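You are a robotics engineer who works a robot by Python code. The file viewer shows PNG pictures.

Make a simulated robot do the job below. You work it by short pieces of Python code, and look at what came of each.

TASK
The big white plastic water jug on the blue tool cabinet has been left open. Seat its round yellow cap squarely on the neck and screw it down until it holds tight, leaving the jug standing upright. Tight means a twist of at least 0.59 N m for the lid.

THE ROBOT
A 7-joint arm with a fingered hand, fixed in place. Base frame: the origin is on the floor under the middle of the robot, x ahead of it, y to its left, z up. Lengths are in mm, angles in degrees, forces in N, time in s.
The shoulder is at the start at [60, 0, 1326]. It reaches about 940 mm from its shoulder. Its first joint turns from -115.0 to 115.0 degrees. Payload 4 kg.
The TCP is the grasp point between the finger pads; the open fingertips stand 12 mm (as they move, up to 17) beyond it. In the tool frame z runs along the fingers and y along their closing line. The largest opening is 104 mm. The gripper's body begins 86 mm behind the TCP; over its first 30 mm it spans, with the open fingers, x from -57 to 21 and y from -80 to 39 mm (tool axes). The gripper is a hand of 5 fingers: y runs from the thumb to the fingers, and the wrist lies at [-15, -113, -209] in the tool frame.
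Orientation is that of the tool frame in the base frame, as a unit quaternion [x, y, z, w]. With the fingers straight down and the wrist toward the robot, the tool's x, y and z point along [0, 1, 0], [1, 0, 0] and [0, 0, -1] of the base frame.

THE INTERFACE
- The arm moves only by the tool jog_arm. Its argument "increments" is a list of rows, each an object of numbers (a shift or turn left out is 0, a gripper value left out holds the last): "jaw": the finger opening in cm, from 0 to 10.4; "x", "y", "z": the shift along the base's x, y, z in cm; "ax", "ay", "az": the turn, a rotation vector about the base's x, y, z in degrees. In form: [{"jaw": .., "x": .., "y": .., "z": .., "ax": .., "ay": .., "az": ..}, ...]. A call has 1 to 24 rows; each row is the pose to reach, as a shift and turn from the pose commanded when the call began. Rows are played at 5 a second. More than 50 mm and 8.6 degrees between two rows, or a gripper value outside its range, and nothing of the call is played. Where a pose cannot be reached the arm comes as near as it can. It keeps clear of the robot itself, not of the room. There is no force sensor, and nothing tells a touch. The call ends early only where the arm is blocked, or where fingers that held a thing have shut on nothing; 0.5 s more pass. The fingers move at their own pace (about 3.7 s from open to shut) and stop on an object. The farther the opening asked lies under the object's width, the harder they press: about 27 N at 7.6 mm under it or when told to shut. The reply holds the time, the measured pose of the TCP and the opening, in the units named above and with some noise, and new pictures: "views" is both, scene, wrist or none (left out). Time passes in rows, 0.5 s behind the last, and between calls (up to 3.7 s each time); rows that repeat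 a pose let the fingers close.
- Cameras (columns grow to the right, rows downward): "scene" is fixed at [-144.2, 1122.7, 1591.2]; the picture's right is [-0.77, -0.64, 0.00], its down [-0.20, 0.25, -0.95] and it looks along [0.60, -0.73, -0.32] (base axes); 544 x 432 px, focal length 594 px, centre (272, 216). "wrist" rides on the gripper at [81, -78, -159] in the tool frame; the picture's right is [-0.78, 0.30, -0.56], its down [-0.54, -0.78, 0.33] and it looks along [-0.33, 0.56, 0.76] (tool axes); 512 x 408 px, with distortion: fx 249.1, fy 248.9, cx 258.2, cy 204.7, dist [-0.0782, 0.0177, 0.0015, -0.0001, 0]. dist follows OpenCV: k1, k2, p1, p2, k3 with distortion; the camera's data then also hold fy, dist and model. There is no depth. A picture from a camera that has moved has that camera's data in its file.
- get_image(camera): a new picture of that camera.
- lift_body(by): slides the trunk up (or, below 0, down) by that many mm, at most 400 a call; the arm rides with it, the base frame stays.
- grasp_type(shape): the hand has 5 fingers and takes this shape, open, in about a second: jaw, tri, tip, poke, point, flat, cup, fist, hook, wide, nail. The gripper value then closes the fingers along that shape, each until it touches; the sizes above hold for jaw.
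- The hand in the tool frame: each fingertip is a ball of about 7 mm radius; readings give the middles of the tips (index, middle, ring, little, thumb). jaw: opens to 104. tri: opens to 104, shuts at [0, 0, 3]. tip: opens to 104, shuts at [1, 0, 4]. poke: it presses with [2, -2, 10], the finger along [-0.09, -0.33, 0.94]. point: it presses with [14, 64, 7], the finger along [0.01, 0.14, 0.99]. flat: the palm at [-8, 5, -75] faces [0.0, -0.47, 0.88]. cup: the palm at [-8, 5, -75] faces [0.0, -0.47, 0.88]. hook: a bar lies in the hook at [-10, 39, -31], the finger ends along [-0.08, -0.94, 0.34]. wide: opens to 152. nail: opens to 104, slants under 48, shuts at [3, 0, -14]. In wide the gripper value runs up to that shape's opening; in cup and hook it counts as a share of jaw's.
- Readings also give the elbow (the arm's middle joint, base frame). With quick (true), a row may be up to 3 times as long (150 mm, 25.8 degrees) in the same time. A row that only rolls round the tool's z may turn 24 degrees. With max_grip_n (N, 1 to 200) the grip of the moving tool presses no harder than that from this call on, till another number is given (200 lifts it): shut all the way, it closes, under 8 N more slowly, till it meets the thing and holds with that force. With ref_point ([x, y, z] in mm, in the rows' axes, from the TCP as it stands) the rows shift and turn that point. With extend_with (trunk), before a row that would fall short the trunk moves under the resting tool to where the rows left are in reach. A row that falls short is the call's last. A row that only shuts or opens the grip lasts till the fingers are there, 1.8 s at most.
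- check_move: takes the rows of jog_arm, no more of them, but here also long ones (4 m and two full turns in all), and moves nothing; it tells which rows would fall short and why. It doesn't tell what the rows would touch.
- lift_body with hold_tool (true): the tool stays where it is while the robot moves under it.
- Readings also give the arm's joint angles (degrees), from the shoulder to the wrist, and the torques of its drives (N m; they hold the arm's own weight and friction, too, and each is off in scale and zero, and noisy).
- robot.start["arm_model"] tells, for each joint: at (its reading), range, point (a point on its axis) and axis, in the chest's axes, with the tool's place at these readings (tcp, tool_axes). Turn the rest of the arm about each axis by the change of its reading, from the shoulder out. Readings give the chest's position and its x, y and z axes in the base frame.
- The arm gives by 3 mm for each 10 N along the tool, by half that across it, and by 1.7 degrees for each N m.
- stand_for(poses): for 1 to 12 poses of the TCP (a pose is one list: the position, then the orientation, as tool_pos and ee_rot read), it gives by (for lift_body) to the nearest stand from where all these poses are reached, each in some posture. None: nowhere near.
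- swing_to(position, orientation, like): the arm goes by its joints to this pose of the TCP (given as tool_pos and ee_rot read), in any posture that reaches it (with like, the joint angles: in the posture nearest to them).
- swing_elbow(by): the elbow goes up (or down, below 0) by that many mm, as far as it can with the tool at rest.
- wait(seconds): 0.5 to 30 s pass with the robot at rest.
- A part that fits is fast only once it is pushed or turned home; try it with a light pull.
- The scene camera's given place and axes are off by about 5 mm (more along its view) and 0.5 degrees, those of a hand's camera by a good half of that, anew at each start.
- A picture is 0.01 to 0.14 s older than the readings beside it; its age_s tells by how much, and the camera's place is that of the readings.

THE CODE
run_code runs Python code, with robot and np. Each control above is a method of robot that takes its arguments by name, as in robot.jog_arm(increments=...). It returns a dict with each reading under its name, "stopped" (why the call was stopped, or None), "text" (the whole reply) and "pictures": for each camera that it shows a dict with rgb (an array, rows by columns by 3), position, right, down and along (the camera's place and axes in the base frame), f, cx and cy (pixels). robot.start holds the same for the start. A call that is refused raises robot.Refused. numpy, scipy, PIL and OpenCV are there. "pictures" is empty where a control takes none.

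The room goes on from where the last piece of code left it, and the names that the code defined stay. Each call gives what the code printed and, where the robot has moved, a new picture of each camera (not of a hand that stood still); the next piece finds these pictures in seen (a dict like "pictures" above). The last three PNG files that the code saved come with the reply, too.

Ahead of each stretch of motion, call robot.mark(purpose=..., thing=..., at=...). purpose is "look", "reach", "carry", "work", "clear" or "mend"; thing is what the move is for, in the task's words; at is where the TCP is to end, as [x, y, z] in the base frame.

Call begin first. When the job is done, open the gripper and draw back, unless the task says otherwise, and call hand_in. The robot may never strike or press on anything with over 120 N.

Request:
begin()

```text
The code runs in /workdir/runs/start0.
time_s: 0.0
tool_pos: [496.3, 121.0, 1372.5]
ee_rot: [0.707, 0.707, -0.001, -0.001]
grip_width: 103.7
shape: jaw
fingertips: [[6.2, 58.3, 2.8], [-10.9, 59.4, 3.4], [-27.4, 58.4, -0.1], [-43.4, 57.5, -19.3], [0.1, -58.8, 1.9]]
joint angles: [-8.0, 0.3, 9.9, 105.2, -16.8, 40.1, 27.4]
joint torques: [-0.41, -7.48, 0.1, -8.78, -0.35, -0.89, 0.07]
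elbow: [63.8, 1.1, 1673.0]
trunk travel left (down, up): [-906.0, 84.0]
chest position: [0.7, 1.2, 1326.0]
chest axes: [[1.0, 0.0, -0.0008], [0.0, 1.0, -0.0009], [0.0008, 0.0009, 1.0]]
at 0 s; pictures: scene, wrist
```

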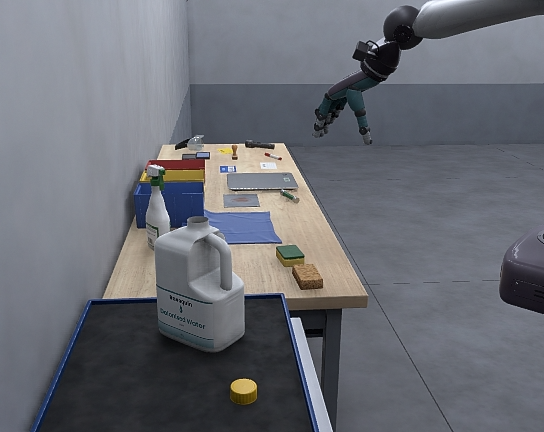

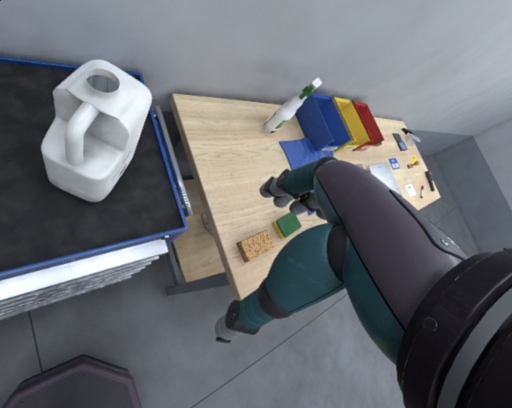

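```python
import numpy as np, cv2
from PIL import Image
s=robot.start
for k,v in s.items():
    if k!='pictures': print(k, v)
for c,p in s['pictures'].items():
    print(c,{k:(v if k!='rgb' else v.shape) for k,v in p.items()})
def save(p,name,box=None,sc=3):
    im=Image.fromarray(p['rgb'] if isinstance(p,dict) else p)
    if box: im=im.crop(box)
    im=im.resize((int(im.width*sc),int(im.height*sc)),Image.BICUBIC); im.save(name)
save(s['pictures']['scene'],'a.png',(130,190,310,430),5)
save(s['pictures']['wrist'],'b.png',(0,40,200,240),5)
```

```text
stopped None
text time_s: 0.0
tool_pos: [496.3, 121.0, 1372.5]
ee_rot: [0.707, 0.707, -0.001, -0.001]
grip_width: 103.7
shape: jaw
fingertips: [[6.2, 58.3, 2.8], [-10.9, 59.4, 3.4], [-27.4, 58.4, -0.1], [-43.4, 57.5, -19.3], [0.1, -58.8, 1.9]]
joint angles: [-8.0, 0.3, 9.9, 105.2, -16.8, 40.1, 27.4]
joint torques: [-0.41, -7.48, 0.1, -8.78, -0.35, -0.89, 0.07]
elbow: [63.8, 1.1, 1673.0]
trunk travel left (down, up): [-906.0, 84.0]
chest position: [0.7, 1.2, 1326.0]
chest axes: [[1.0, 0.0, -0.0008], [0.0, 1.0, -0.0009], [0.0008, 0.0009, 1.0]]
time_s 0.0
tool_pos [496.3, 121.0, 1372.5]
ee_rot [0.707, 0.707, -0.001, -0.001]
grip_width 103.7
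shape jaw
fingertips [[6.2, 58.3, 2.8], [-10.9, 59.4, 3.4], [-27.4, 58.4, -0.1], [-43.4, 57.5, -19.3], [0.1, -58.8, 1.9]]
joint angles [-8.0, 0.3, 9.9, 105.2, -16.8, 40.1, 27.4]
joint torques [-0.41, -7.48, 0.1, -8.78, -0.35, -0.89, 0.07]
elbow [63.8, 1.1, 1673.0]
trunk travel left (down, up) [-906.0, 84.0]
chest position [0.7, 1.2, 1326.0]
chest axes [[1.0, 0.0, -0.0008], [0.0, 1.0, -0.0009], [0.0008, 0.0009, 1.0]]
arm_model {'at': [-7.99, 0.26, 9.94, 105.22, -16.76, 40.1, 27.43], 'range': [[-112.0, 112.0], [-18.0, 155.0], [-147.0, 147.0], [2.0, 152.0], [-164.0, 164.0], [-115.0, 115.0], [-172.0, 172.0]], 'point': [[59.0, -1.1, -99.8], [58.9, -1.2, 0.2], [59.3, -1.2, 105.2], [60.2, -1.3, 350.2], [163.0, 32.0, 320.4], [381.2, 102.7, 257.1], [423.4, 102.8, 201.2]], 'axis': [[0.0008, 0.0009, -1.0], [-0.139, 0.9903, 0.0008], [0.0037, -0.0003, 1.0], [-0.3078, 0.9515, 0.0014], [0.9171, 0.297, -0.2659], [-0.3678, 0.8878, -0.2766], [0.6024, 0.0008, -0.7982]], 'slides': [False, False, False, False, False, False, False], 'tcp': [494.8, 117.9, 48.0], 'tool_axes': [[-0.0001, 1.0, 0.001], [1.0, 0.0001, 0.0007], [0.0007, 0.001, -1.0]]}
scene {'position': array([-144.2, 1122.7, 1591.2]), 'right': array([-0.7706, -0.6373,  0.    ]), 'down': array([-0.2045,  0.2473, -0.9471]), 'along': array([ 0.6036, -0.7298, -0.3209]), 'f': 593.5, 'cx': 272.0, 'cy': 216.0, 'age_s': 0.036, 'rgb': (432, 544, 3)}
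wrist {'position': array([ 417.7,  200.4, 1532. ]), 'right': array([ 0.2969, -0.7759,  0.5567]), 'down': array([-0.7768, -0.5353, -0.3318]), 'along': array([ 0.5554, -0.334 , -0.7616]), 'f': 249.1, 'cx': 258.2, 'cy': 204.7, 'fy': 248.9, 'dist': array([-0.0782,  0.0177,  0.0015, -0.0001,  0.    ]), 'model': 'radial', 'age_s': 0.033, 'rgb': (408, 512, 3)}
at 0 s; pictures: a.png, b.png
```

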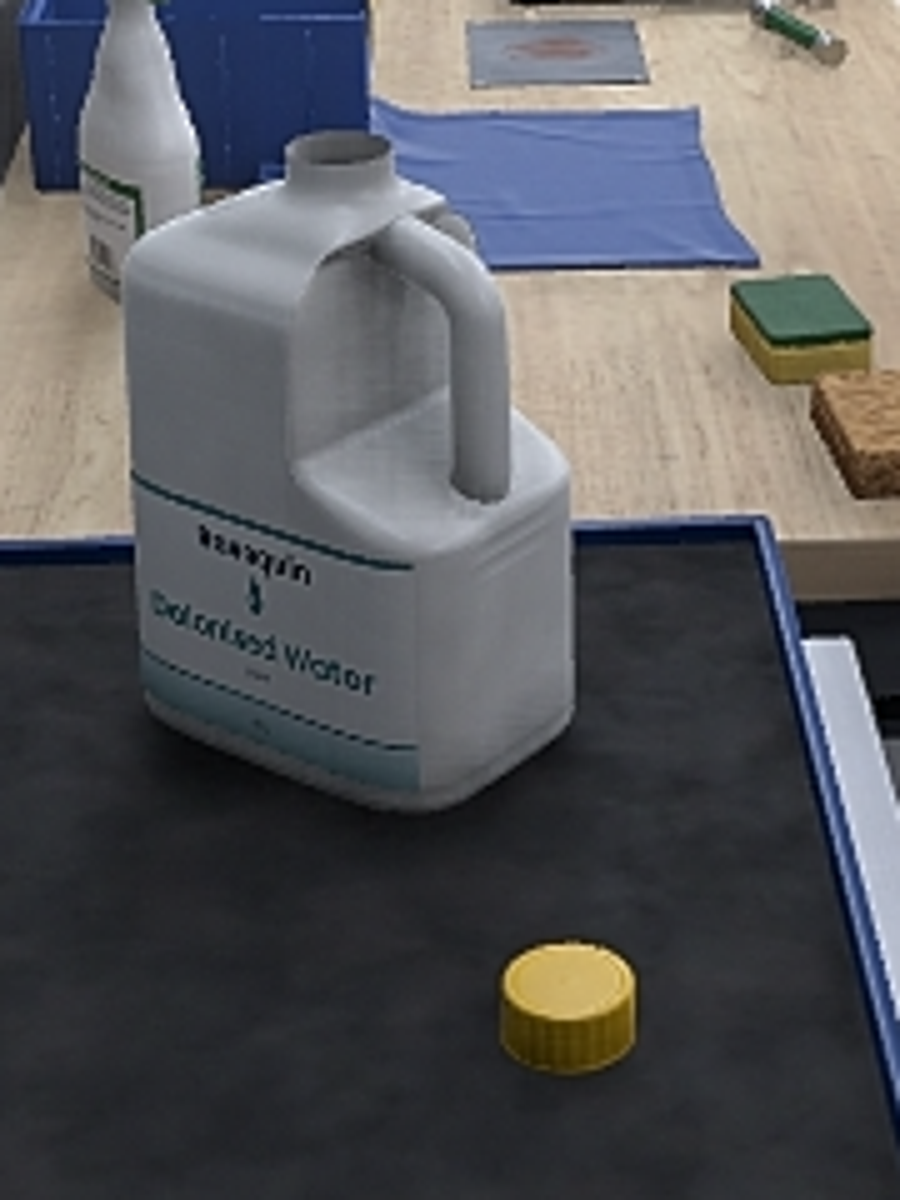

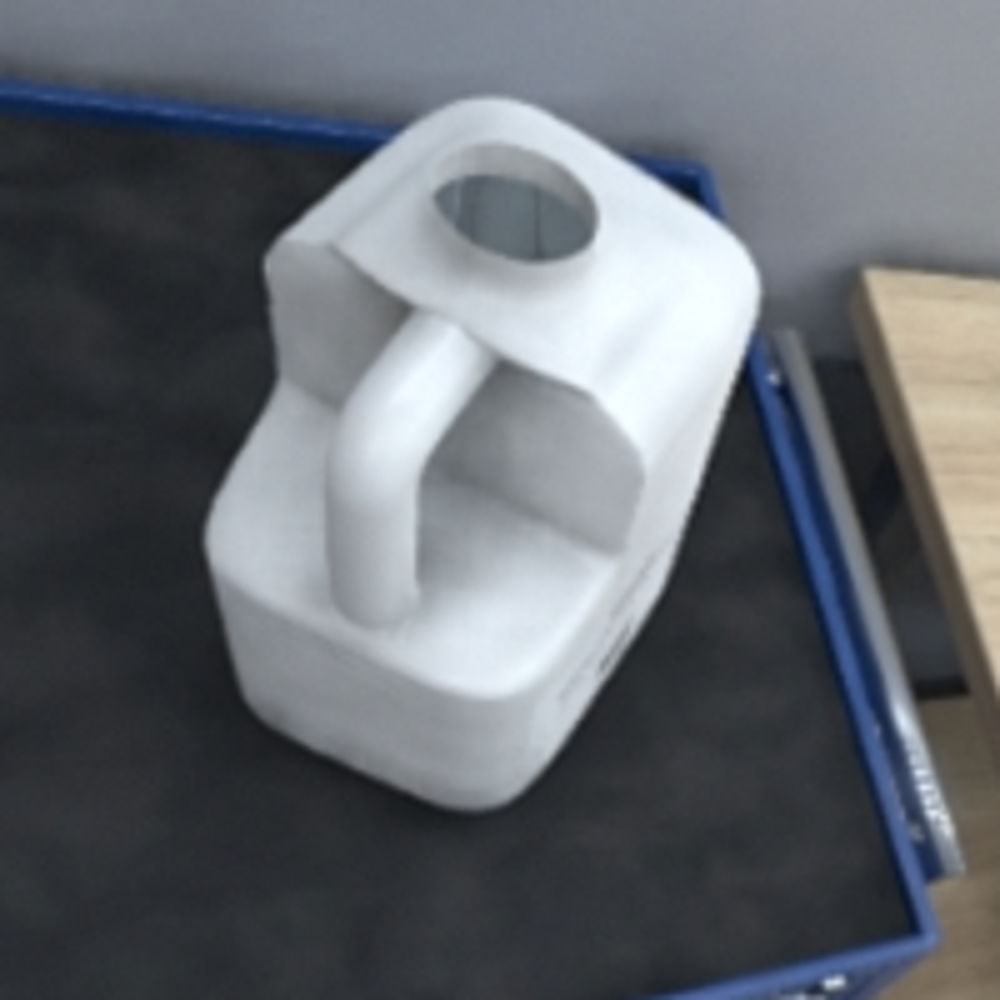

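```python
from scipy.spatial.transform import Rotation as Rot
from scipy.optimize import least_squares
np.set_printoptions(precision=2,suppress=True,linewidth=150)
def camR(p): 
    M=np.array([p['right'],p['down'],p['along']],float).T
    u,_,vt=np.linalg.svd(M); return u@vt
def K(p): return np.array([[p['f'],0,p['cx']],[0,p.get('fy',p['f']),p['cy']],[0,0,1.]])
def ray(p,uv):
    d=np.array(p.get('dist',np.zeros(5)),float)
    x=cv2.undistortPointsIter(np.array([[uv]],float),K(p),d,None,None,(3,100,1e-10))[0,0]
    r=camR(p)@np.array([x[0],x[1],1]); return np.array(p['position'],float), r/np.linalg.norm(r)
def proj(p,X):
    X=np.atleast_2d(np.array(X,float)); c=(X-np.array(p['position']))@camR(p)
    return cv2.projectPoints(c,np.zeros(3),np.zeros(3),K(p),np.array(p.get('dist',np.zeros(5)),float))[0][:,0]
def tri(*obs):
    A=np.zeros((3,3));b=np.zeros(3);rs=[ray(*o) for o in obs]
    for o,d in rs:
        M=np.eye(3)-np.outer(d,d);A+=M;b+=M@o
    X=np.linalg.solve(A,b)
    return X,[round(np.linalg.norm(np.cross(X-o,d)),1) for o,d in rs]
def onz(p,uv,z):
    o,d=ray(p,uv); return o+d*(z-o[2])/d[2]
S0=s['pictures']['scene'];W0=s['pictures']['wrist']
print('neck',tri((S0,(198.2,219.6)),(W0,(103.2,80.6))))
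print('corner1',tri((S0,(283,294)),(W0,(186.5,227.4))))
print('corner2',tri((S0,(88,300)),(W0,(140.6,73))))
print('table corner',tri((S0,(367.5,296)),(W0,(172.8,93.6))))
print('handle base',tri((S0,(226,288)),(W0,(75,160))))
# averaged pictures
def avg(cam,n=8):
    ps=[robot.get_image(camera=cam)['pictures'][cam] for i in range(n)]
    p=dict(ps[-1]); p['rgb']=np.mean([q['rgb'] for q in ps],0).round().astype(np.uint8)
    for k in ['position','right','down','along']: p[k]=np.mean([q[k] for q in ps],0)
    return p
r=robot.get_image(camera='scene'); print(r['text'])
save(S0,'a.png',None,2);save(W0,'b.png',None,2)
```

```text
neck (array([ 681.12,  355.84, 1205.51]), [np.float64(0.4), np.float64(0.4)])
corner1 (array([661.33, 104.81, 951.98]), [np.float64(1.5), np.float64(1.5)])
corner2 (array([984.06, 431.89, 958.42]), [np.float64(1.7), np.float64(1.7)])
table corner (array([ 478.61,  242.46, 1221.87]), [np.float64(176.5), np.float64(176.5)])
handle base (array([ 612.68,  349.4 , 1072.76]), [np.float64(1.9), np.float64(1.9)])
taken
at 0 s; pictures: a.png, b.png
```

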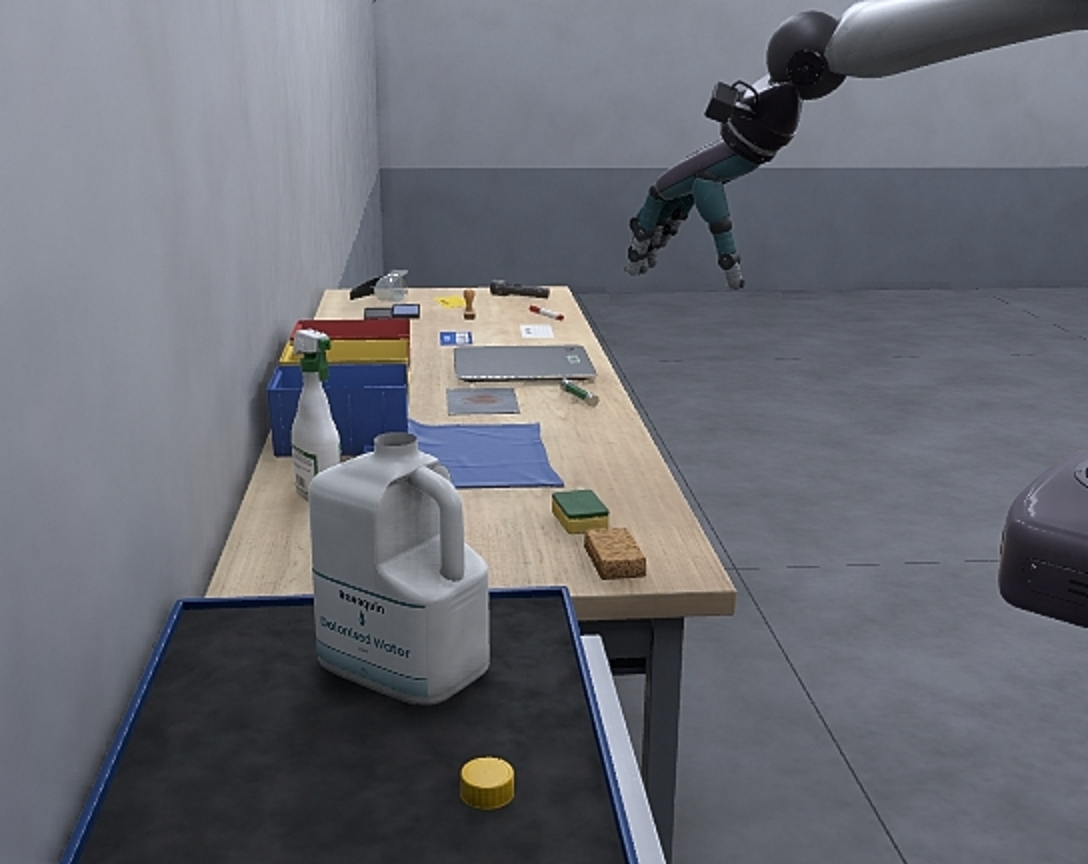

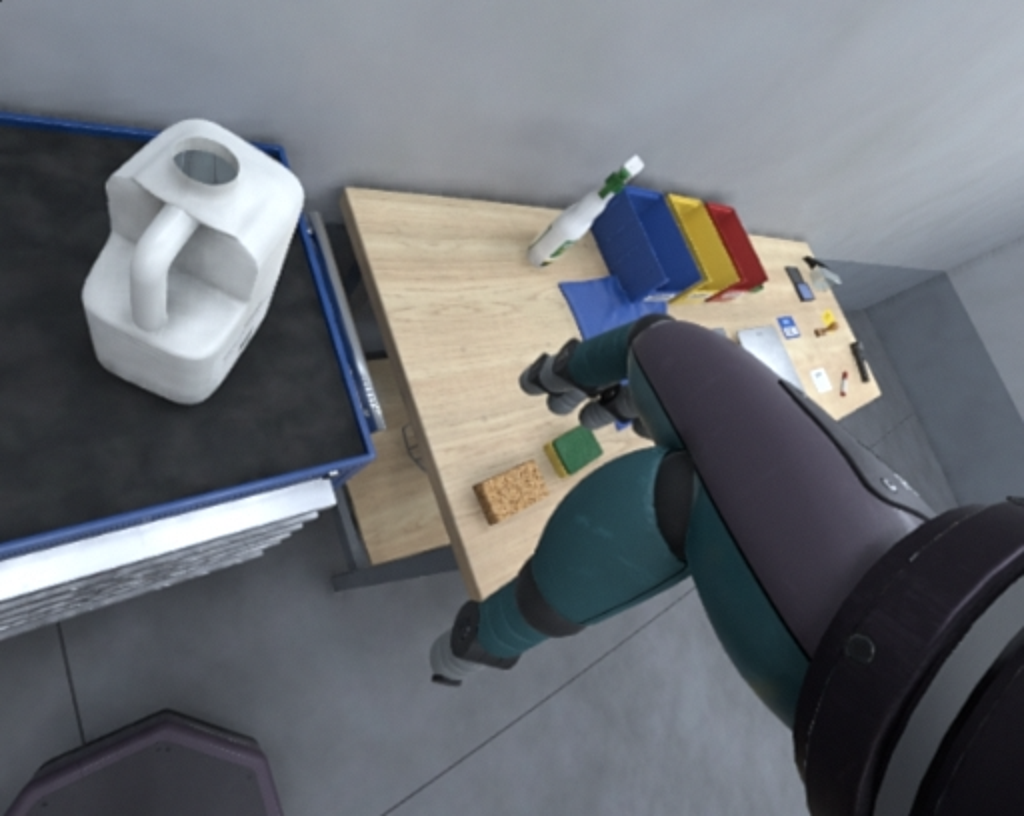

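```python
SA=avg('scene',12); WA=avg('wrist',12)
print(WA['position'],WA['along'])
for z in [935,945,955]:
    c=onz(SA,(243.6,386),z+23); dep=(c-SA['position'])@SA['along']
    print(z,c,'diam',27.2*dep/593.5, 'front bottom',onz(SA,(243.6,405),z))
n=np.array([681.1,355.8,1205.5]);print('neck d',22*((n-SA['position'])@SA['along'])/593.5)
for uv in [(158.5,332),(214,353),(245,334)]: print(onz(SA,uv,945))
for uv in [(50,182),(95,202)]: print(onz(WA,uv,945))
save(SA,'a.png',(220,370,270,415),20);save(SA,'b.png',(175,205,225,250),20);save(WA,'c.png',(75,55,130,110),18)
```

```text
[ 417.7  200.4 1532. ] [ 0.56 -0.33 -0.76]
935 [478.   450.67 958.  ] diam 49.00125510415575 front bottom [462.29 468.53 935.  ]
945 [468.17 461.29 968.  ] diam 48.227388156838074 front bottom [453.05 478.5  945.  ]
955 [458.35 471.9  978.  ] diam 47.45352120952039 front bottom [443.81 488.47 955.  ]
neck d 43.80004761583827
[763.78 408.04 945.  ]
[612.4  391.53 945.  ]
[614.68 295.71 945.  ]
[595.66 393.48 945.  ]
[605.92 302.6  945.  ]
at 0 s; pictures: a.png, b.png, c.png
```

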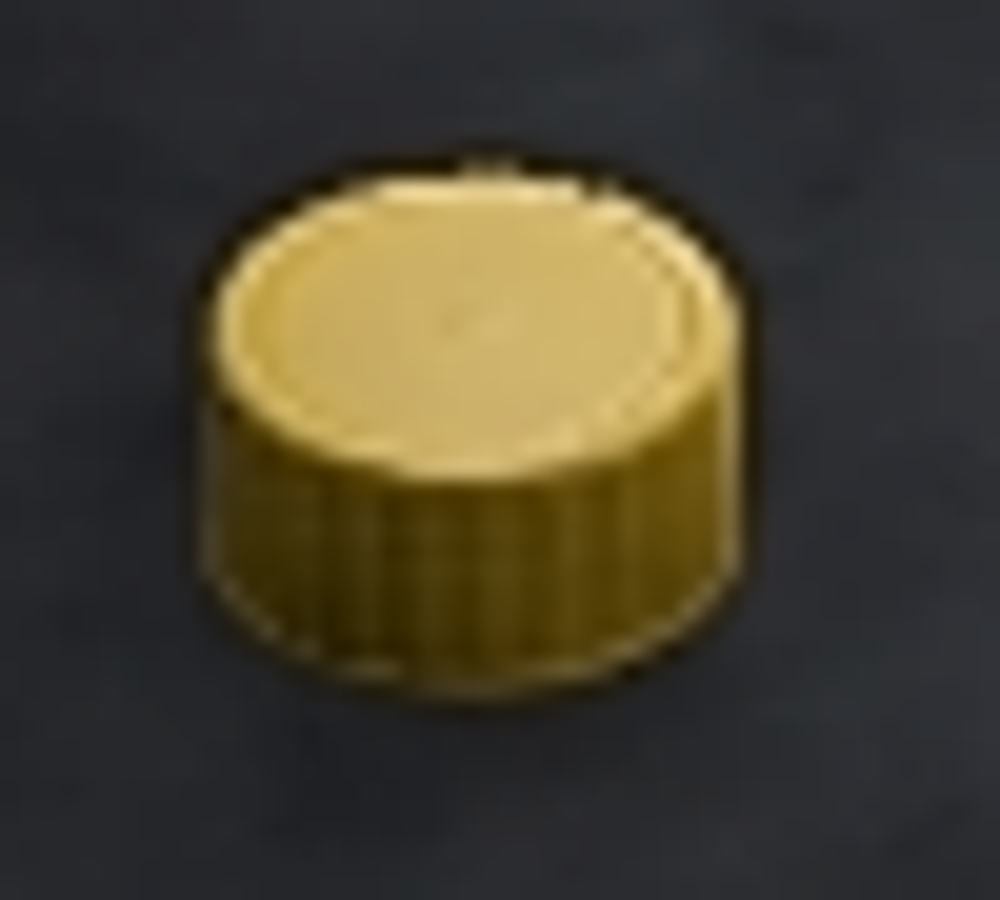

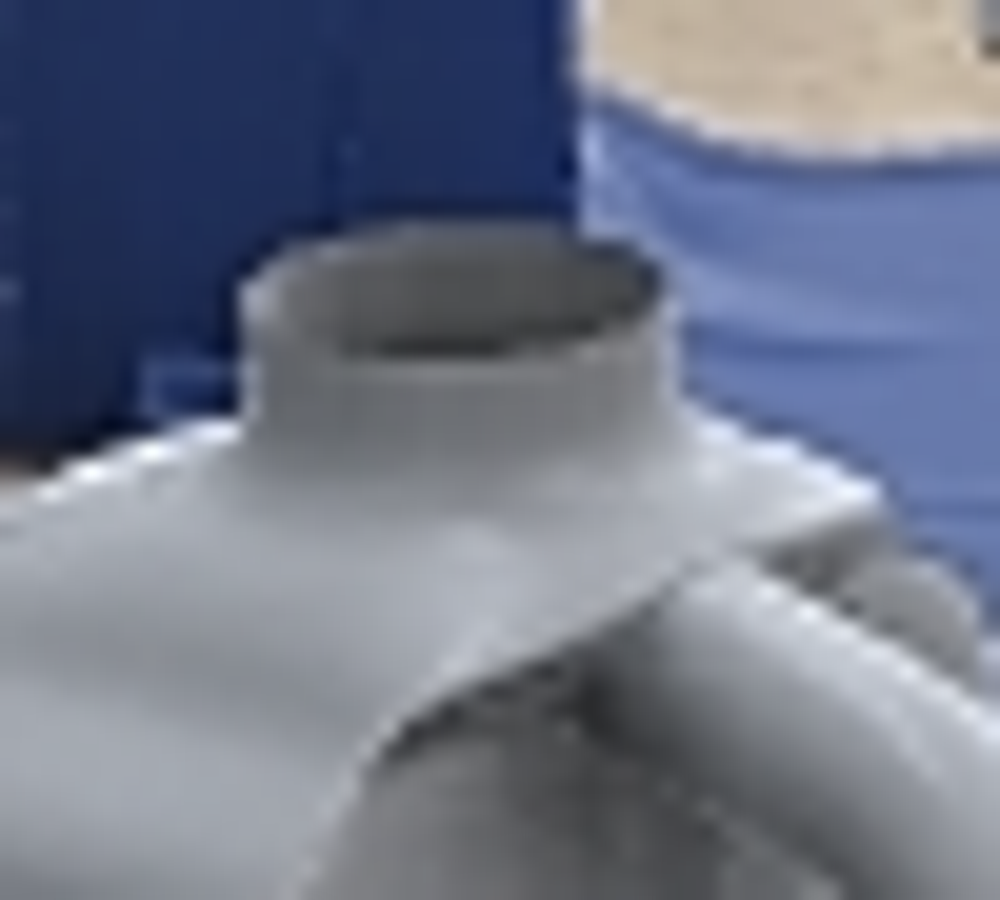

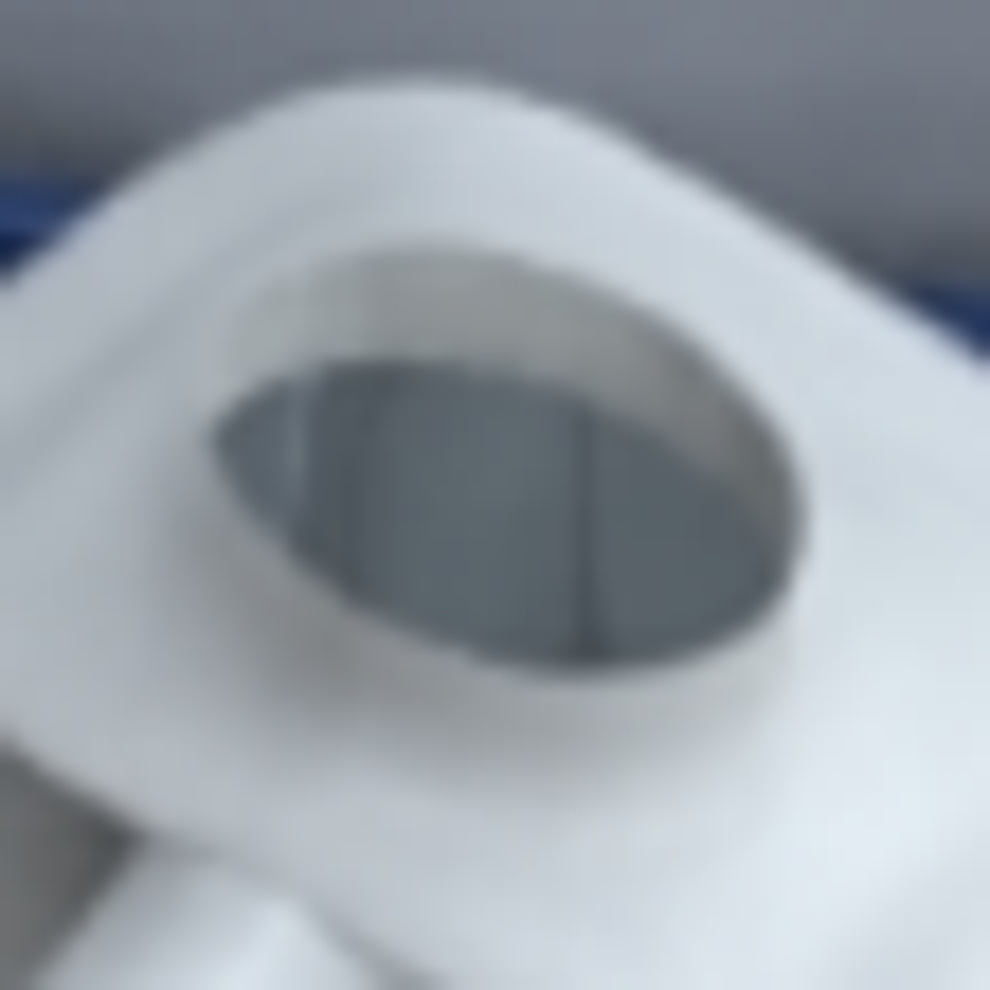

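```python
R0=Rot.from_matrix(np.array([[0,1,0],[1,0,0],[0,0,-1.]]).T)
def Ry(psi): return Rot.from_euler('z',psi,degrees=True)*R0
AM=s['arm_model']
def fk(q,chest=(0.7,1.2,1326.),full=False):
    T=np.eye(4);axs=[]
    for i in range(7):
        a=np.array(AM['axis'][i]);a/=np.linalg.norm(a);p=np.array(AM['point'][i])
        axs.append((T[:3,:3]@p+T[:3,3]+chest,T[:3,:3]@a))
        Rm=Rot.from_rotvec(a*np.radians(q[i]-AM['at'][i])).as_matrix()
        A=np.eye(4);A[:3,:3]=Rm;A[:3,3]=p-Rm@p;T=T@A
    P=T[:3,:3]@np.array(AM['tcp'])+T[:3,3]+chest;Rr=T[:3,:3]@np.array(AM['tool_axes']).T
    return (P,Rr,axs) if full else (P,Rr)
for psi in [110,100,90,80,70,-30,-40,-50,-60]:
    r=robot.stand_for(poses=[[681,356,1215]+list(Ry(psi).as_quat())]); print(psi,r['text'])
r=robot.stand_for(poses=[[468,461,958]+list(Ry(45).as_quat())]); print(r['text'])
print(robot.get_image(camera='wrist').keys())
for psi in range(-50,101,10):
    w=np.array([681,356,1215])+Ry(psi).apply([-15,-113.6,-209]); print(psi,np.linalg.norm(w-[60,0,1326]).round(),np.linalg.norm(w-[60,0,1400]).round())
```

```text
110 by: None
100 by: None
90 by: None
80 by: None
70 by: 0.0
-30 by: 0.0
-40 by: None
-50 by: None
-60 by: None
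by: 0.0
dict_keys(['stopped', 'text', 'taken', 'pictures'])
-50 697.0 690.0
-40 677.0 671.0
-30 659.0 653.0
-20 643.0 636.0
-10 630.0 622.0
0 619.0 612.0
10 612.0 605.0
20 609.0 602.0
30 610.0 603.0
40 615.0 608.0
50 624.0 617.0
60 637.0 630.0
70 652.0 645.0
80 669.0 662.0
90 688.0 681.0
100 707.0 701.0
at 0 s; pictures: scene, wrist
```

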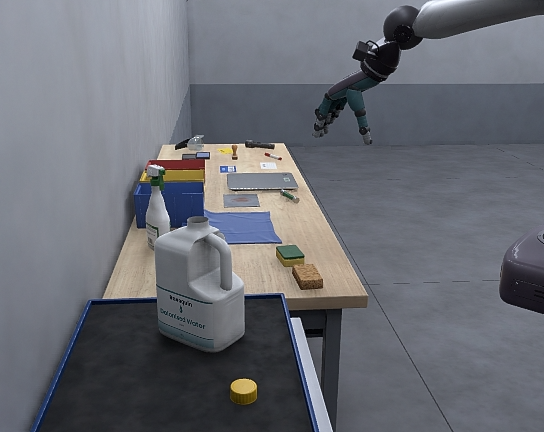

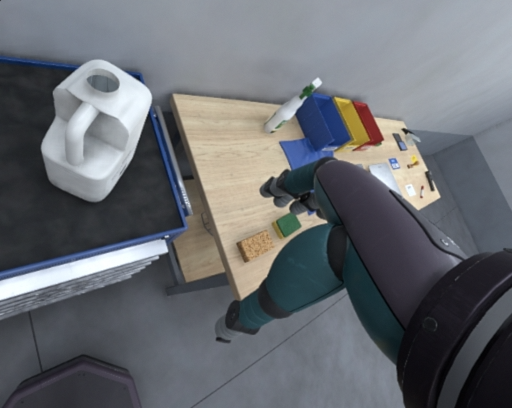

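```python
cmd={'p':np.array(s['tool_pos'],float),'R':R0,'jaw':10.4}
def row(p,R,jaw=None):
    d=(np.array(p)-cmd['p'])/10; rv=(R*cmd['R'].inv()).as_rotvec(degrees=True)
    r=dict(x=d[0],y=d[1],z=d[2],ax=rv[0],ay=rv[1],az=rv[2])
    if jaw is not None: r['jaw']=jaw
    return {k:round(float(v),4) for k,v in r.items()}
N=[681,356,1215]
way=[([465,458,1060],45),([468,461,958],45),([468,461,1100],50),([560,420,1260],60),([681,356,1260],70),(N,70),(N,75),(N,80),(N,85),(N,90),(N,95)]
print(robot.check_move(increments=[row(p,Ry(a)) for p,a in way])['text'])
way=way[:6]+[(N,a) for a in [30,0,-30,-35,-40,-45,-50]]
print(robot.check_move(increments=[row(p,Ry(a)) for p,a in way])['text'])
```

```text
every row is in reach
fingertips at the last pose, as now bent (base frame): [[670.0, 411.0, 1213.0], [686.0, 414.0, 1212.0], [703.0, 415.0, 1216.0], [719.0, 415.0, 1235.0], [686.0, 295.0, 1214.0]]
every row is in reach
fingertips at the last pose, as now bent (base frame): [[723.0, 314.0, 1213.0], [710.0, 302.0, 1212.0], [697.0, 291.0, 1216.0], [684.0, 283.0, 1235.0], [643.0, 399.0, 1214.0]]
at 0 s; pictures: scene, wrist
```

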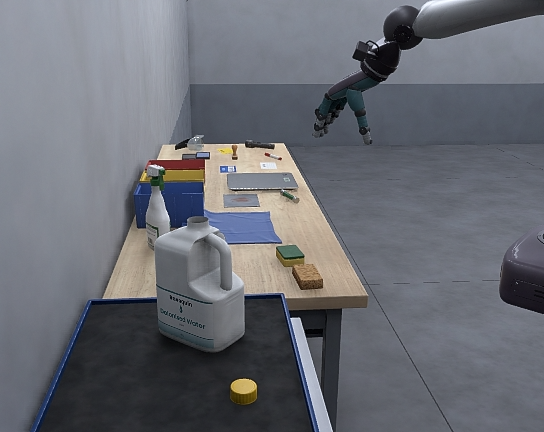

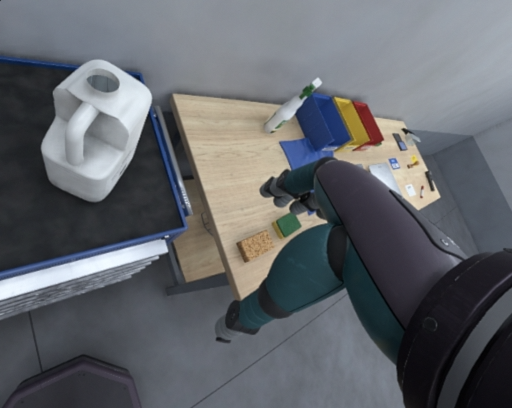

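```python
from scipy.spatial.transform import Slerp
LOG=[]
def yaw_of(q):
    rv=(Rot.from_quat(q)*R0.inv()); return rv.as_euler('zyx',degrees=True)
def play(poses,views='none',**kw):
    rows=[row(*p) for p in poses]
    r=robot.jog_arm(increments=rows,views=views,**kw) if views!='none' else robot.jog_arm(increments=rows,**kw)
    cmd['p']=np.array(poses[-1][0],float);cmd['R']=poses[-1][1]
    if len(poses[-1])>2 and poses[-1][2] is not None: cmd['jaw']=poses[-1][2]
    LOG.append((dict(cmd),r)); show(r); return r
def show(r):
    print(r['text'])
    print('STOP',r['stopped'],'dpos',np.array(r['tool_pos'])-cmd['p'],'drot',(Rot.from_quat(r['ee_rot'])*cmd['R'].inv()).as_rotvec(degrees=True))
def bez(ctrl,R1,n,jaw=None):
    P=[cmd['p']]+[np.array(c,float) for c in ctrl]
    def b(t):
        Q=P
        while len(Q)>1: Q=[Q[i]*(1-t)+Q[i+1]*t for i in range(len(Q)-1)]
        return Q[0]
    ts=np.linspace(0,1,400);pts=np.array([b(t) for t in ts]);L=np.r_[0,np.cumsum(np.linalg.norm(np.diff(pts,axis=0),axis=1))]
    sl=Slerp([0,1],Rot.concatenate([cmd['R'],R1]));out=[]
    for i in range(1,n+1):
        u=i/n;e=0.25*u+0.75*(3*u*u-2*u**3);e=min(e,1)
        t=np.interp(e*L[-1],L,ts) if L[-1]>1e-6 else e
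        out.append((b(t),sl(e),None if jaw is None else cmd['jaw']+(jaw-cmd['jaw'])*u))
    return out
robot.mark(purpose='reach',thing='yellow cap',at=[468,461,960])
r=robot.grasp_type(shape='tri');show(r)
ps=bez([[466,440,1300],[466,459,1040]],Ry(50),17,jaw=8.0)
print(max(np.linalg.norm(ps[i+1][0]-ps[i][0]) for i in range(len(ps)-1)))
r=play(ps)
```

```text
time_s: 0.9
tool_pos: [495.8, 120.9, 1373.0]
ee_rot: [0.707, 0.707, -0.002, 0.0]
grip_width: 102.2
shape: tri
fingertips: [[7.8, 57.6, 2.5], [-9.1, 58.9, 3.6], [-25.4, -7.8, -49.8], [-35.6, -9.7, -54.8], [0.1, -58.8, 1.9]]
joint angles: [-8.0, 0.2, 10.0, 105.2, -16.8, 40.3, 27.5]
joint torques: [-0.27, -8.07, 0.08, -8.63, -0.36, -0.81, 0.07]
elbow: [60.2, -2.0, 1678.0]
trunk travel left (down, up): [-906.0, 84.0]
chest position: [0.6, 1.2, 1326.0]
chest axes: [[1.0, 0.0, -0.0008], [0.0, 1.0, -0.0009], [0.0008, 0.0009, 1.0]]
STOP None dpos [-0.5 -0.1  0.5] drot [-0.16  0.16  0.  ]
41.552225665226594
time_s: 5.5
tool_pos: [466.0, 458.0, 1040.3]
ee_rot: [0.342, 0.94, -0.003, 0.0]
grip_width: 80.9
shape: tri
fingertips: [[9.4, 47.2, 4.0], [-9.5, 45.5, 3.2], [-25.1, -7.2, -54.8], [-35.0, -7.9, -61.6], [-0.3, -47.9, 3.2]]
joint angles: [-42.7, 54.5, 5.2, 88.1, -51.8, 1.2, 45.9]
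joint torques: [-0.64, -19.41, 0.6, -5.06, -0.06, -0.72, 0.11]
elbow: [269.9, 192.2, 1529.2]
joints allow a turn about the tool's z of: [140.0, -120.0]
trunk travel left (down, up): [-906.0, 84.0]
chest position: [1.3, 2.8, 1325.0]
chest axes: [[1.0, 0.0, -0.0014], [0.0, 1.0, -0.0021], [0.0014, 0.0021, 1.0]]
STOP None dpos [ 0.  -1.   0.3] drot [-0.32  0.12  0.01]
at 6 s; pictures: scene, wrist
```

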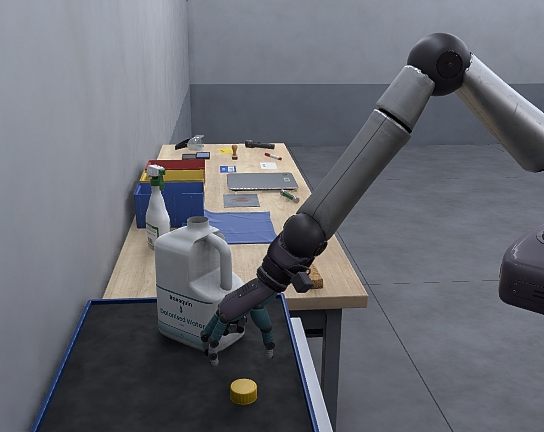

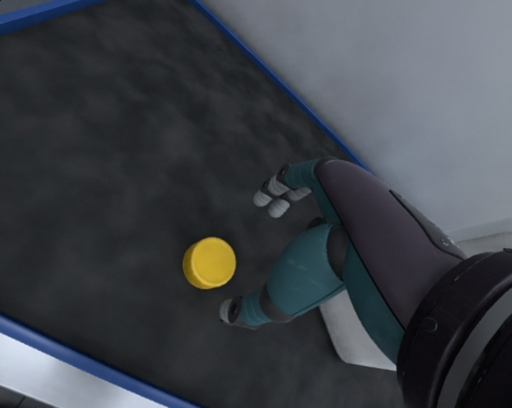

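```python
S1=avg('scene',8);W1=avg('wrist',8)
from scipy.ndimage import map_coordinates
def contour(p,c,rmax,n=72,mode='yel',thr=None):
    im=p['rgb'].astype(float)
    Y=0.299*im[...,0]+0.587*im[...,1]+0.114*im[...,2]
    ch=((im[...,0]+im[...,1])/2-im[...,2]) if mode=='yel' else Y
    pts=[]
    for a in np.linspace(0,2*np.pi,n,endpoint=False):
        rr=np.arange(0,rmax,0.1);x=c[0]+rr*np.cos(a);y=c[1]+rr*np.sin(a)
        v=map_coordinates(((im[...,0]+im[...,1])/2-im[...,2]),[y-.5,x-.5],order=1)
        i=np.where(v>25)[0].max()
        w=map_coordinates(ch,[y-.5,x-.5],order=1)
        lo=w[min(i+20,len(w)-1)];hi=w[max(i-20,0)]
        m=(lo+hi)/2;j=max(i-20,0)
        while j<len(w)-1 and (w[j]-m)*(hi-lo)>0:j+=1
        pts.append((x[j],y[j]))
    return np.array(pts)
def circ(c,r,ax=(0,0,1),n=90):
    ax=np.array(ax,float);ax/=np.linalg.norm(ax);u=np.cross(ax,[1,0,0]);u/=np.linalg.norm(u);v=np.cross(ax,u)
    a=np.linspace(0,2*np.pi,n,endpoint=False);return np.array(c)+r*(np.outer(np.cos(a),u)+np.outer(np.sin(a),v))
from scipy.spatial import ConvexHull
def hulldist(P2,pts):
    h=ConvexHull(P2);return (pts@h.equations[:,:2].T+h.equations[:,2]).max(1)
def cyl(p,top,r,h,ax=(0,0,1)):
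    ax=np.array(ax,float);ax/=np.linalg.norm(ax)
    return proj(p,np.vstack([circ(top,r,ax),circ(np.array(top)-h*ax,r,ax)]))
def overlay(p,name,box,sc,curves=(),pts=()):
    im=np.array(Image.fromarray(p['rgb']).crop(box).resize((int((box[2]-box[0])*sc),int((box[3]-box[1])*sc)),Image.BICUBIC))
    cols=[(255,0,0),(0,255,255),(255,0,255),(255,255,255)]
    for k,c in enumerate(curves):
        for q in c: cv2.circle(im,(int((q[0]-box[0])*sc),int((q[1]-box[1])*sc)),1,cols[k%4],-1)
    for q in pts: cv2.circle(im,(int((q[0]-box[0])*sc),int((q[1]-box[1])*sc)),2,(0,255,0),-1)
    Image.fromarray(im).save(name)
cs=contour(SA,(243.6,391),20);cw=contour(W1,(209,263),34)
def res(x): return np.r_[hulldist(cyl(SA,x[:3],x[3],x[4]),cs),hulldist(cyl(W1,x[:3],x[3],x[4]),cw)]
f=least_squares(res,[468,461,968,24,23],diff_step=1e-4);print(f.x,f.fun[:72].std(),f.fun[72:].std())
def res2(x): return np.r_[hulldist(cyl(SA,x[:3],x[3],x[4])+[x[5],0],cs),hulldist(cyl(W1,x[:3],x[3],x[4]),cw)]
f2=least_squares(res2,list(f.x)+[0.1],diff_step=1e-4);print(f2.x,f2.fun[:72].std(),f2.fun[72:].std())
x=f.x
overlay(SA,'a.png',(220,370,270,415),16,[cyl(SA,x[:3],x[3],x[4])],cs)
overlay(W1,'b.png',(170,225,250,300),11,[cyl(W1,x[:3],x[3],x[4])],cw)
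def tips(r): return np.array(r['tool_pos'])+Rot.from_quat(r['ee_rot']).apply(r['fingertips'])
overlay(S1,'c.png',(195,325,290,410),10,[],proj(S1,tips(r)))
print(W1['position'],ray(W1,(209,263)),ray(SA,(243.6,391)))
```

```text
[466.85 460.69 966.64  25.25  19.68] 0.5881666126284291 0.29351764085560234
[466.06 460.51 967.69  25.04  20.23  -1.02] 0.32233654868253736 0.17103132369353682
[ 354.8  450.9 1200. ] (array([ 354.8,  450.9, 1200. ]), array([ 0.41,  0.04, -0.91])) (array([-144.2, 1122.7, 1591.2]), array([ 0.56, -0.6 , -0.58]))
at 6 s; pictures: a.png, b.png, c.png
```

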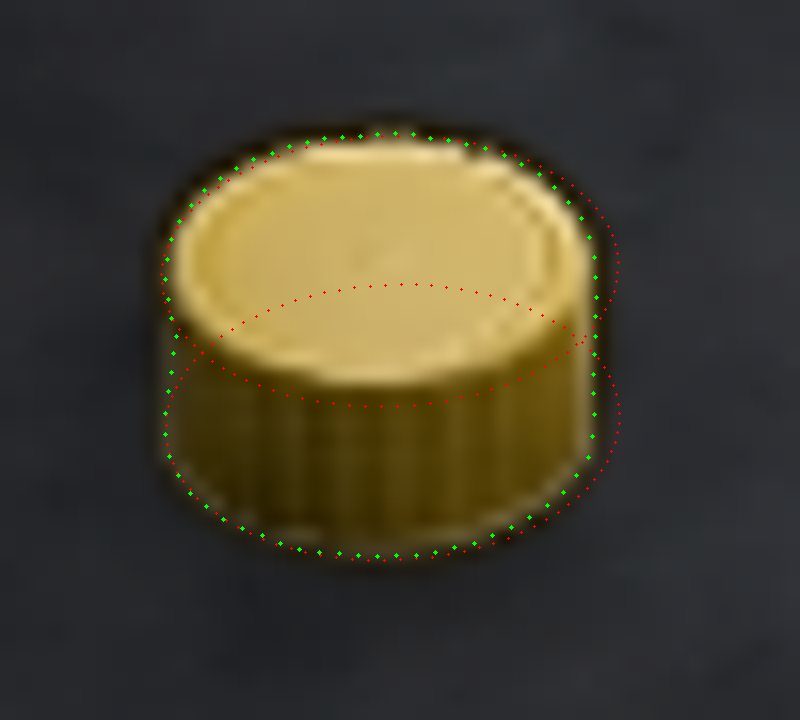

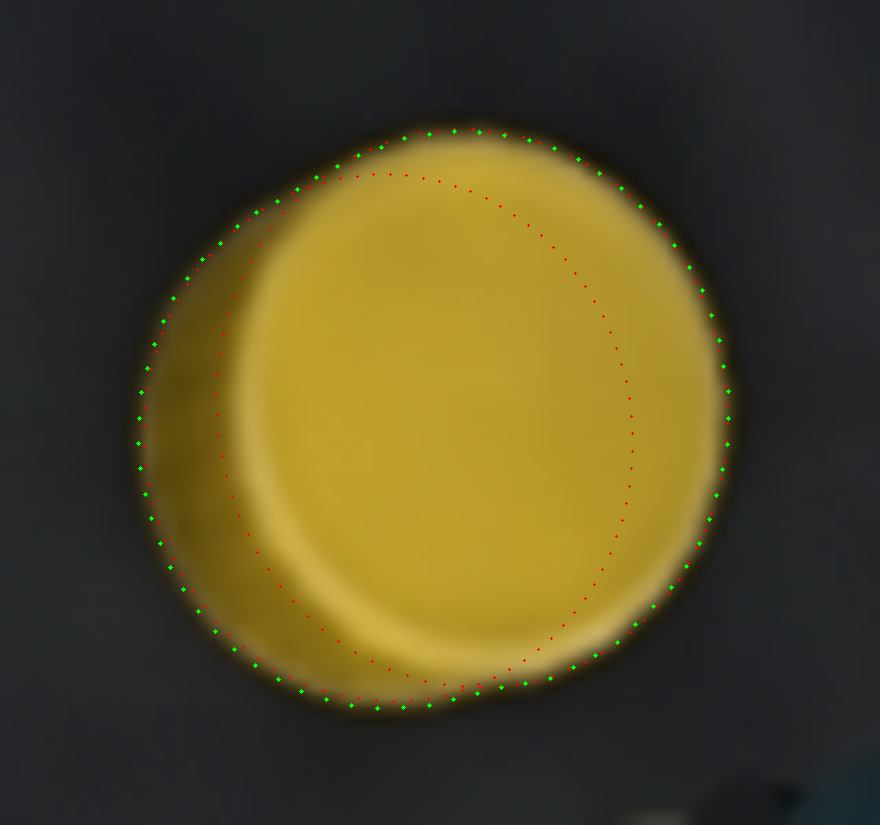

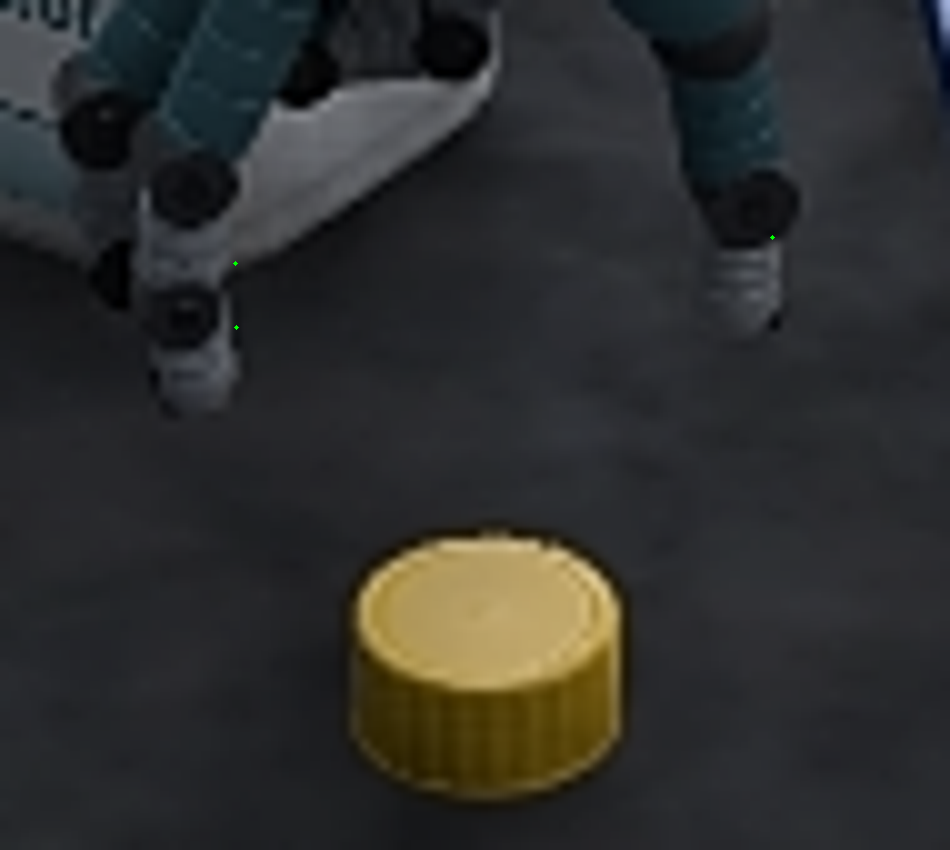

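```python
r1=r
def ballc(p,X,rad=7):
    out=[]
    for x in X:
        out.append(proj(p,circ(x,rad,x-p['position'],40)))
    return out
T1=tips(r1)[[0,1,4]];T0=tips(s)
overlay(W1,'a.png',(210,175,310,335),7,ballc(W1,T1),proj(W1,T1))
overlay(SA,'b.png',(305,105,385,155),13,ballc(SA,T0),proj(SA,T0))
S1b=dict(S1);S1b['rgb']=(255*(S1['rgb']/255.)**0.6).astype(np.uint8)
overlay(S1b,'c.png',(200,330,280,375),13,ballc(S1,T1),proj(S1,T1))
print(proj(W1,T1),proj(SA,T0),proj(S1,T1))
```

```text
[[259.36 199.  ]
 [275.73 211.57]
 [230.42 313.12]] [[318.7  128.81]
 [323.04 127.88]
 [328.   125.18]
 [332.93 115.1 ]
 [369.86 134.72]] [[218.61 357.74]
 [218.51 351.37]
 [272.28 348.71]]
at 6 s; pictures: a.png, b.png, c.png
```

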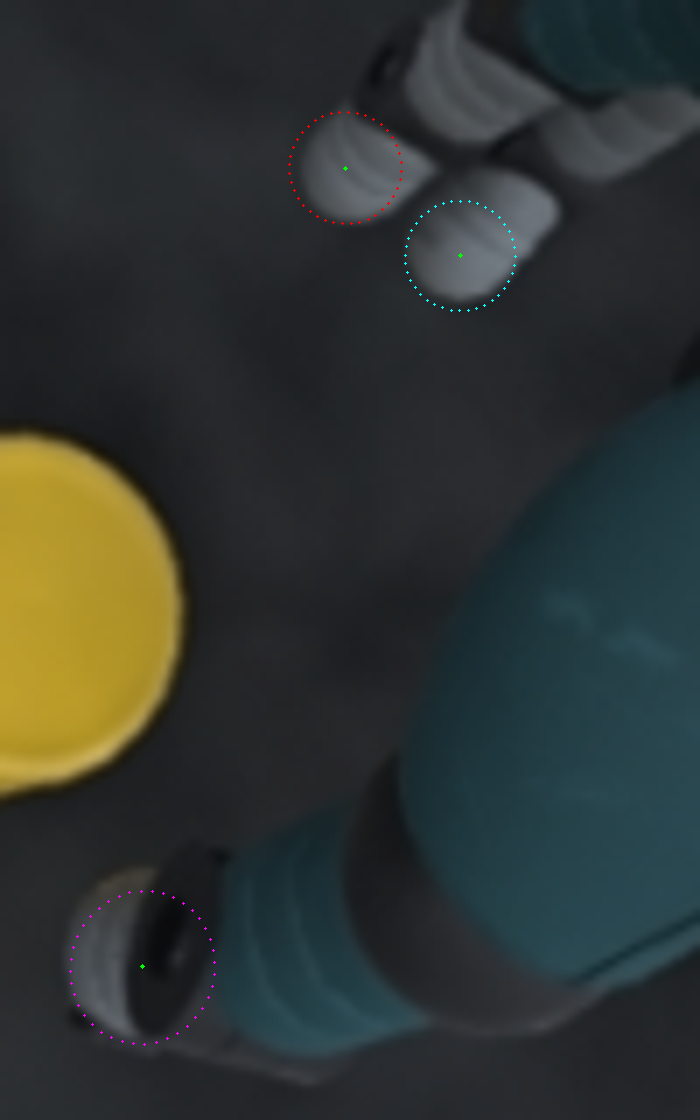

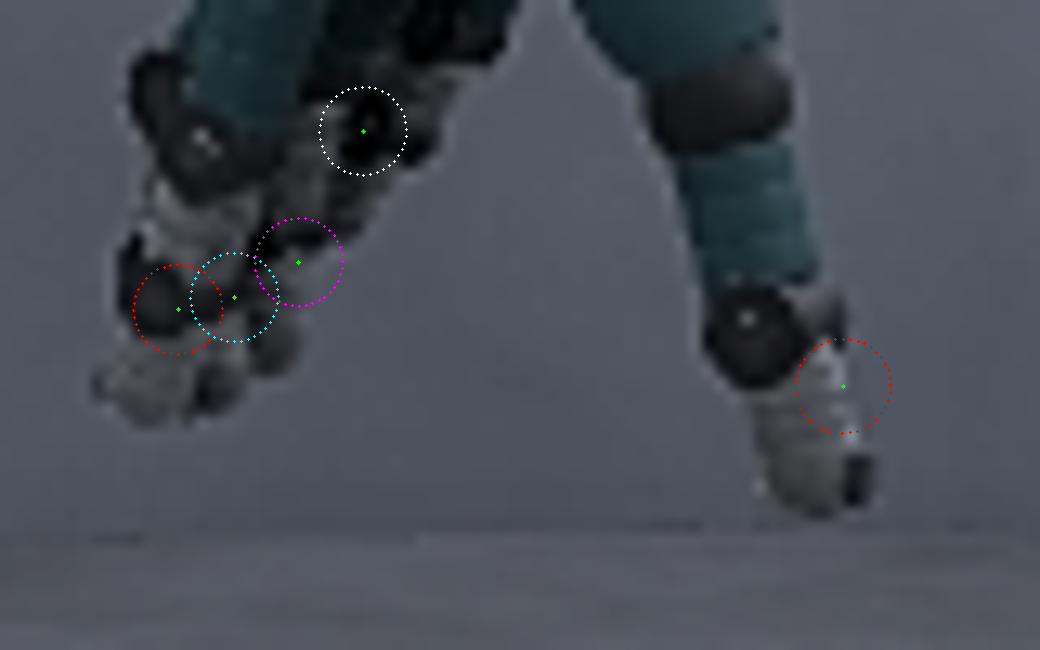

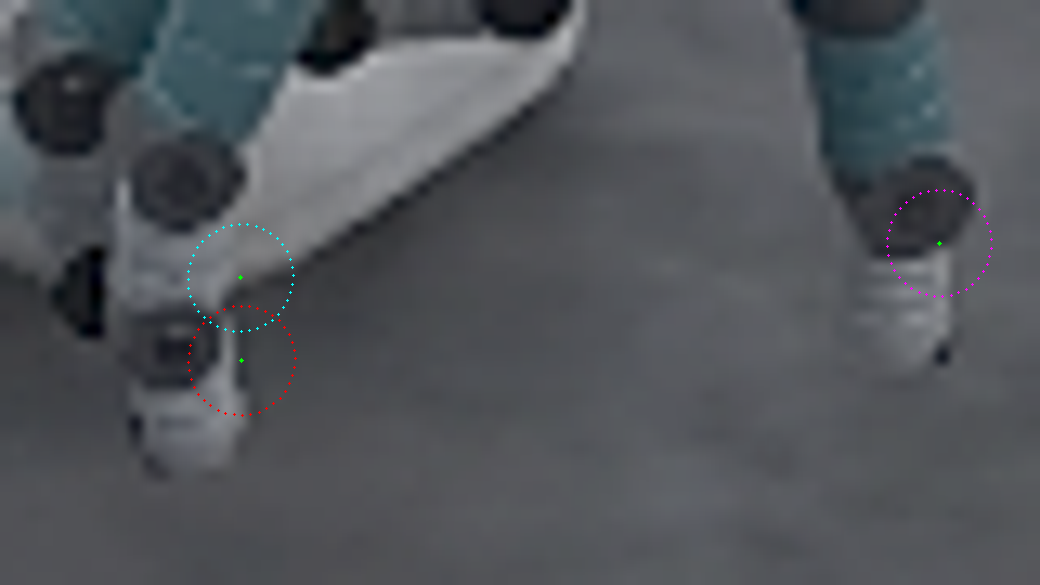

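```python
def corr(p,d):
    q=dict(p);Rm=camR(p);R2=Rm@Rot.from_rotvec(np.radians(d[3:6])).as_matrix()
    q['position']=np.array(p['position'])+Rm@np.array(d[:3]);q['right'],q['down'],q['along']=R2.T;return q
def capm(p,top,r,h,ax=(0,0,1),ch=1.3):
    ax=np.array(ax,float);ax/=np.linalg.norm(ax);top=np.array(top)
    return proj(p,np.vstack([circ(top,r-ch,ax),circ(top-ch*ax,r,ax),circ(top-h*ax,r,ax)]))
knownS=[(T0[0],(316.5,134.5)),(T0[4],(367.7,141.0)),(T1[0],(214.6,362.5)),(T1[2],(269.2,354.8))]
knownW=[(W1,T1[0],(260.3,199.0)),(W1,T1[1],(275.7,210.3)),(W1,T1[2],(230.1,310.6))]
neckS=np.array([(243,300),(300,248),(380,228),(460,221),(560,228),(640,252),(672,290),(630,330),(540,357),(450,364),(350,357),(280,335)])/20+[175,205]
neckW0=np.array([(205,400),(225,325),(300,265),(420,243),(550,265),(680,325),(770,420),(808,520),(780,610),(700,662),(590,682),(470,660),(350,603),(260,520)])/18+[75,55]
def ba(x):
    dS,dW=x[:6],x[6:12];cap=x[12:15];rc,hc=x[15:17];nk=x[17:20];rn=x[20];b=x[21:23]
    Sx=corr(SA,dS);o=[dS/[5,5,8,.5,.5,.5],dW/[3,3,3,.3,.3,.3],b/0.5]
    for X,uv in knownS:o.append((proj(Sx,X)[0]-uv)/0.7)
    for p,X,uv in knownW:o.append((proj(corr(p,dW),X)[0]-uv)/1.2)
    o.append((hulldist(capm(Sx,cap,rc,hc),cs)-b[0])/1.2);o.append((hulldist(capm(corr(W1,dW),cap,rc,hc),cw)-b[1])/1.5)
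    o.append(hulldist(proj(Sx,circ(nk,rn)),neckS)/0.7);o.append(hulldist(proj(corr(WA,dW),circ(nk,rn-0.3)),neckW0)/1)
    o.append((proj(Sx,cap)[0]-(243.7,386.1))/0.4)
    return np.concatenate(o)
x0=np.r_[np.zeros(12),466,460,975,24,22,681,356,1210,21.5,0,0]
def lsq(fn,x0):
    def jac(x):
        return np.array([(fn(x+0.01*e)-fn(x-0.01*e))/0.02 for e in np.eye(len(x))]).T
    f=least_squares(fn,x0,jac=jac);f.sd=np.sqrt(np.diag(np.linalg.inv(f.jac.T@f.jac)));return f
f=lsq(ba,x0);print(f.x);print(f.sd);print(f.cost)
XB=f.x
```

```text
[  -0.08   -2.07    0.12    0.39    0.27   -0.45    0.28    1.01   -1.96    0.15   -0.04    0.13  459.43  459.41  982.4    23.7    22.03  675.46
  353.13 1215.27   21.4    -0.01    0.12]
[4.23 4.17 2.94 0.21 0.22 0.14 1.07 1.19 1.59 0.26 0.27 0.22 0.88 0.57 1.34 0.5  0.97 1.68 1.44 1.07 0.36 0.27 0.45]
5.338092638330497
at 6 s; pictures: none, as the robot has not moved
```

```python
robot.mark(purpose='reach',thing='yellow cap',at=[459.4,460,975.5])
r2=play(bez([[459.4,460,1015],[459.4,460,975.5]],Ry(50),6,jaw=6.4))
S2=avg('scene',8);W2=avg('wrist',8)
T2=tips(r2)[[0,1,4]]
Sx=corr(S2,XB[:6]);Wx=corr(W2,XB[6:12]);Sx['rgb']=(255*(S2['rgb']/255.)**0.6).astype(np.uint8)
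overlay(Sx,'a.png',(205,360,285,415),12,[capm(Sx,XB[12:15],*XB[15:17])]+ballc(Sx,T2))
overlay(Wx,'b.png',(195,185,305,320),8,[capm(Wx,XB[12:15],*XB[15:17])]+ballc(Wx,T2))
```

```text
time_s: 7.2
tool_pos: [457.0, 457.2, 976.3]
ee_rot: [0.342, 0.94, 0.0, 0.0]
grip_width: 63.1
shape: tri
fingertips: [[8.7, 38.6, 4.7], [-9.5, 38.6, 4.2], [-24.8, -7.1, -56.1], [-35.0, -7.9, -61.6], [0.0, -38.3, 3.2]]
joint angles: [-53.7, 63.0, -9.3, 86.7, -45.4, -9.8, 49.5]
joint torques: [-0.57, -19.15, -1.03, -4.65, 0.03, -0.72, 0.11]
elbow: [244.4, 250.1, 1484.0]
joints allow a turn about the tool's z of: [140.0, -10.0]
trunk travel left (down, up): [-906.0, 84.0]
chest position: [1.3, 3.1, 1325.2]
chest axes: [[1.0, 0.0, -0.0013], [0.0, 1.0, -0.0023], [0.0013, 0.0023, 1.0]]
STOP None dpos [-2.4 -2.8  0.8] drot [0.   0.   0.01]
at 7 s; pictures: scene, wrist, a.png, b.png
```

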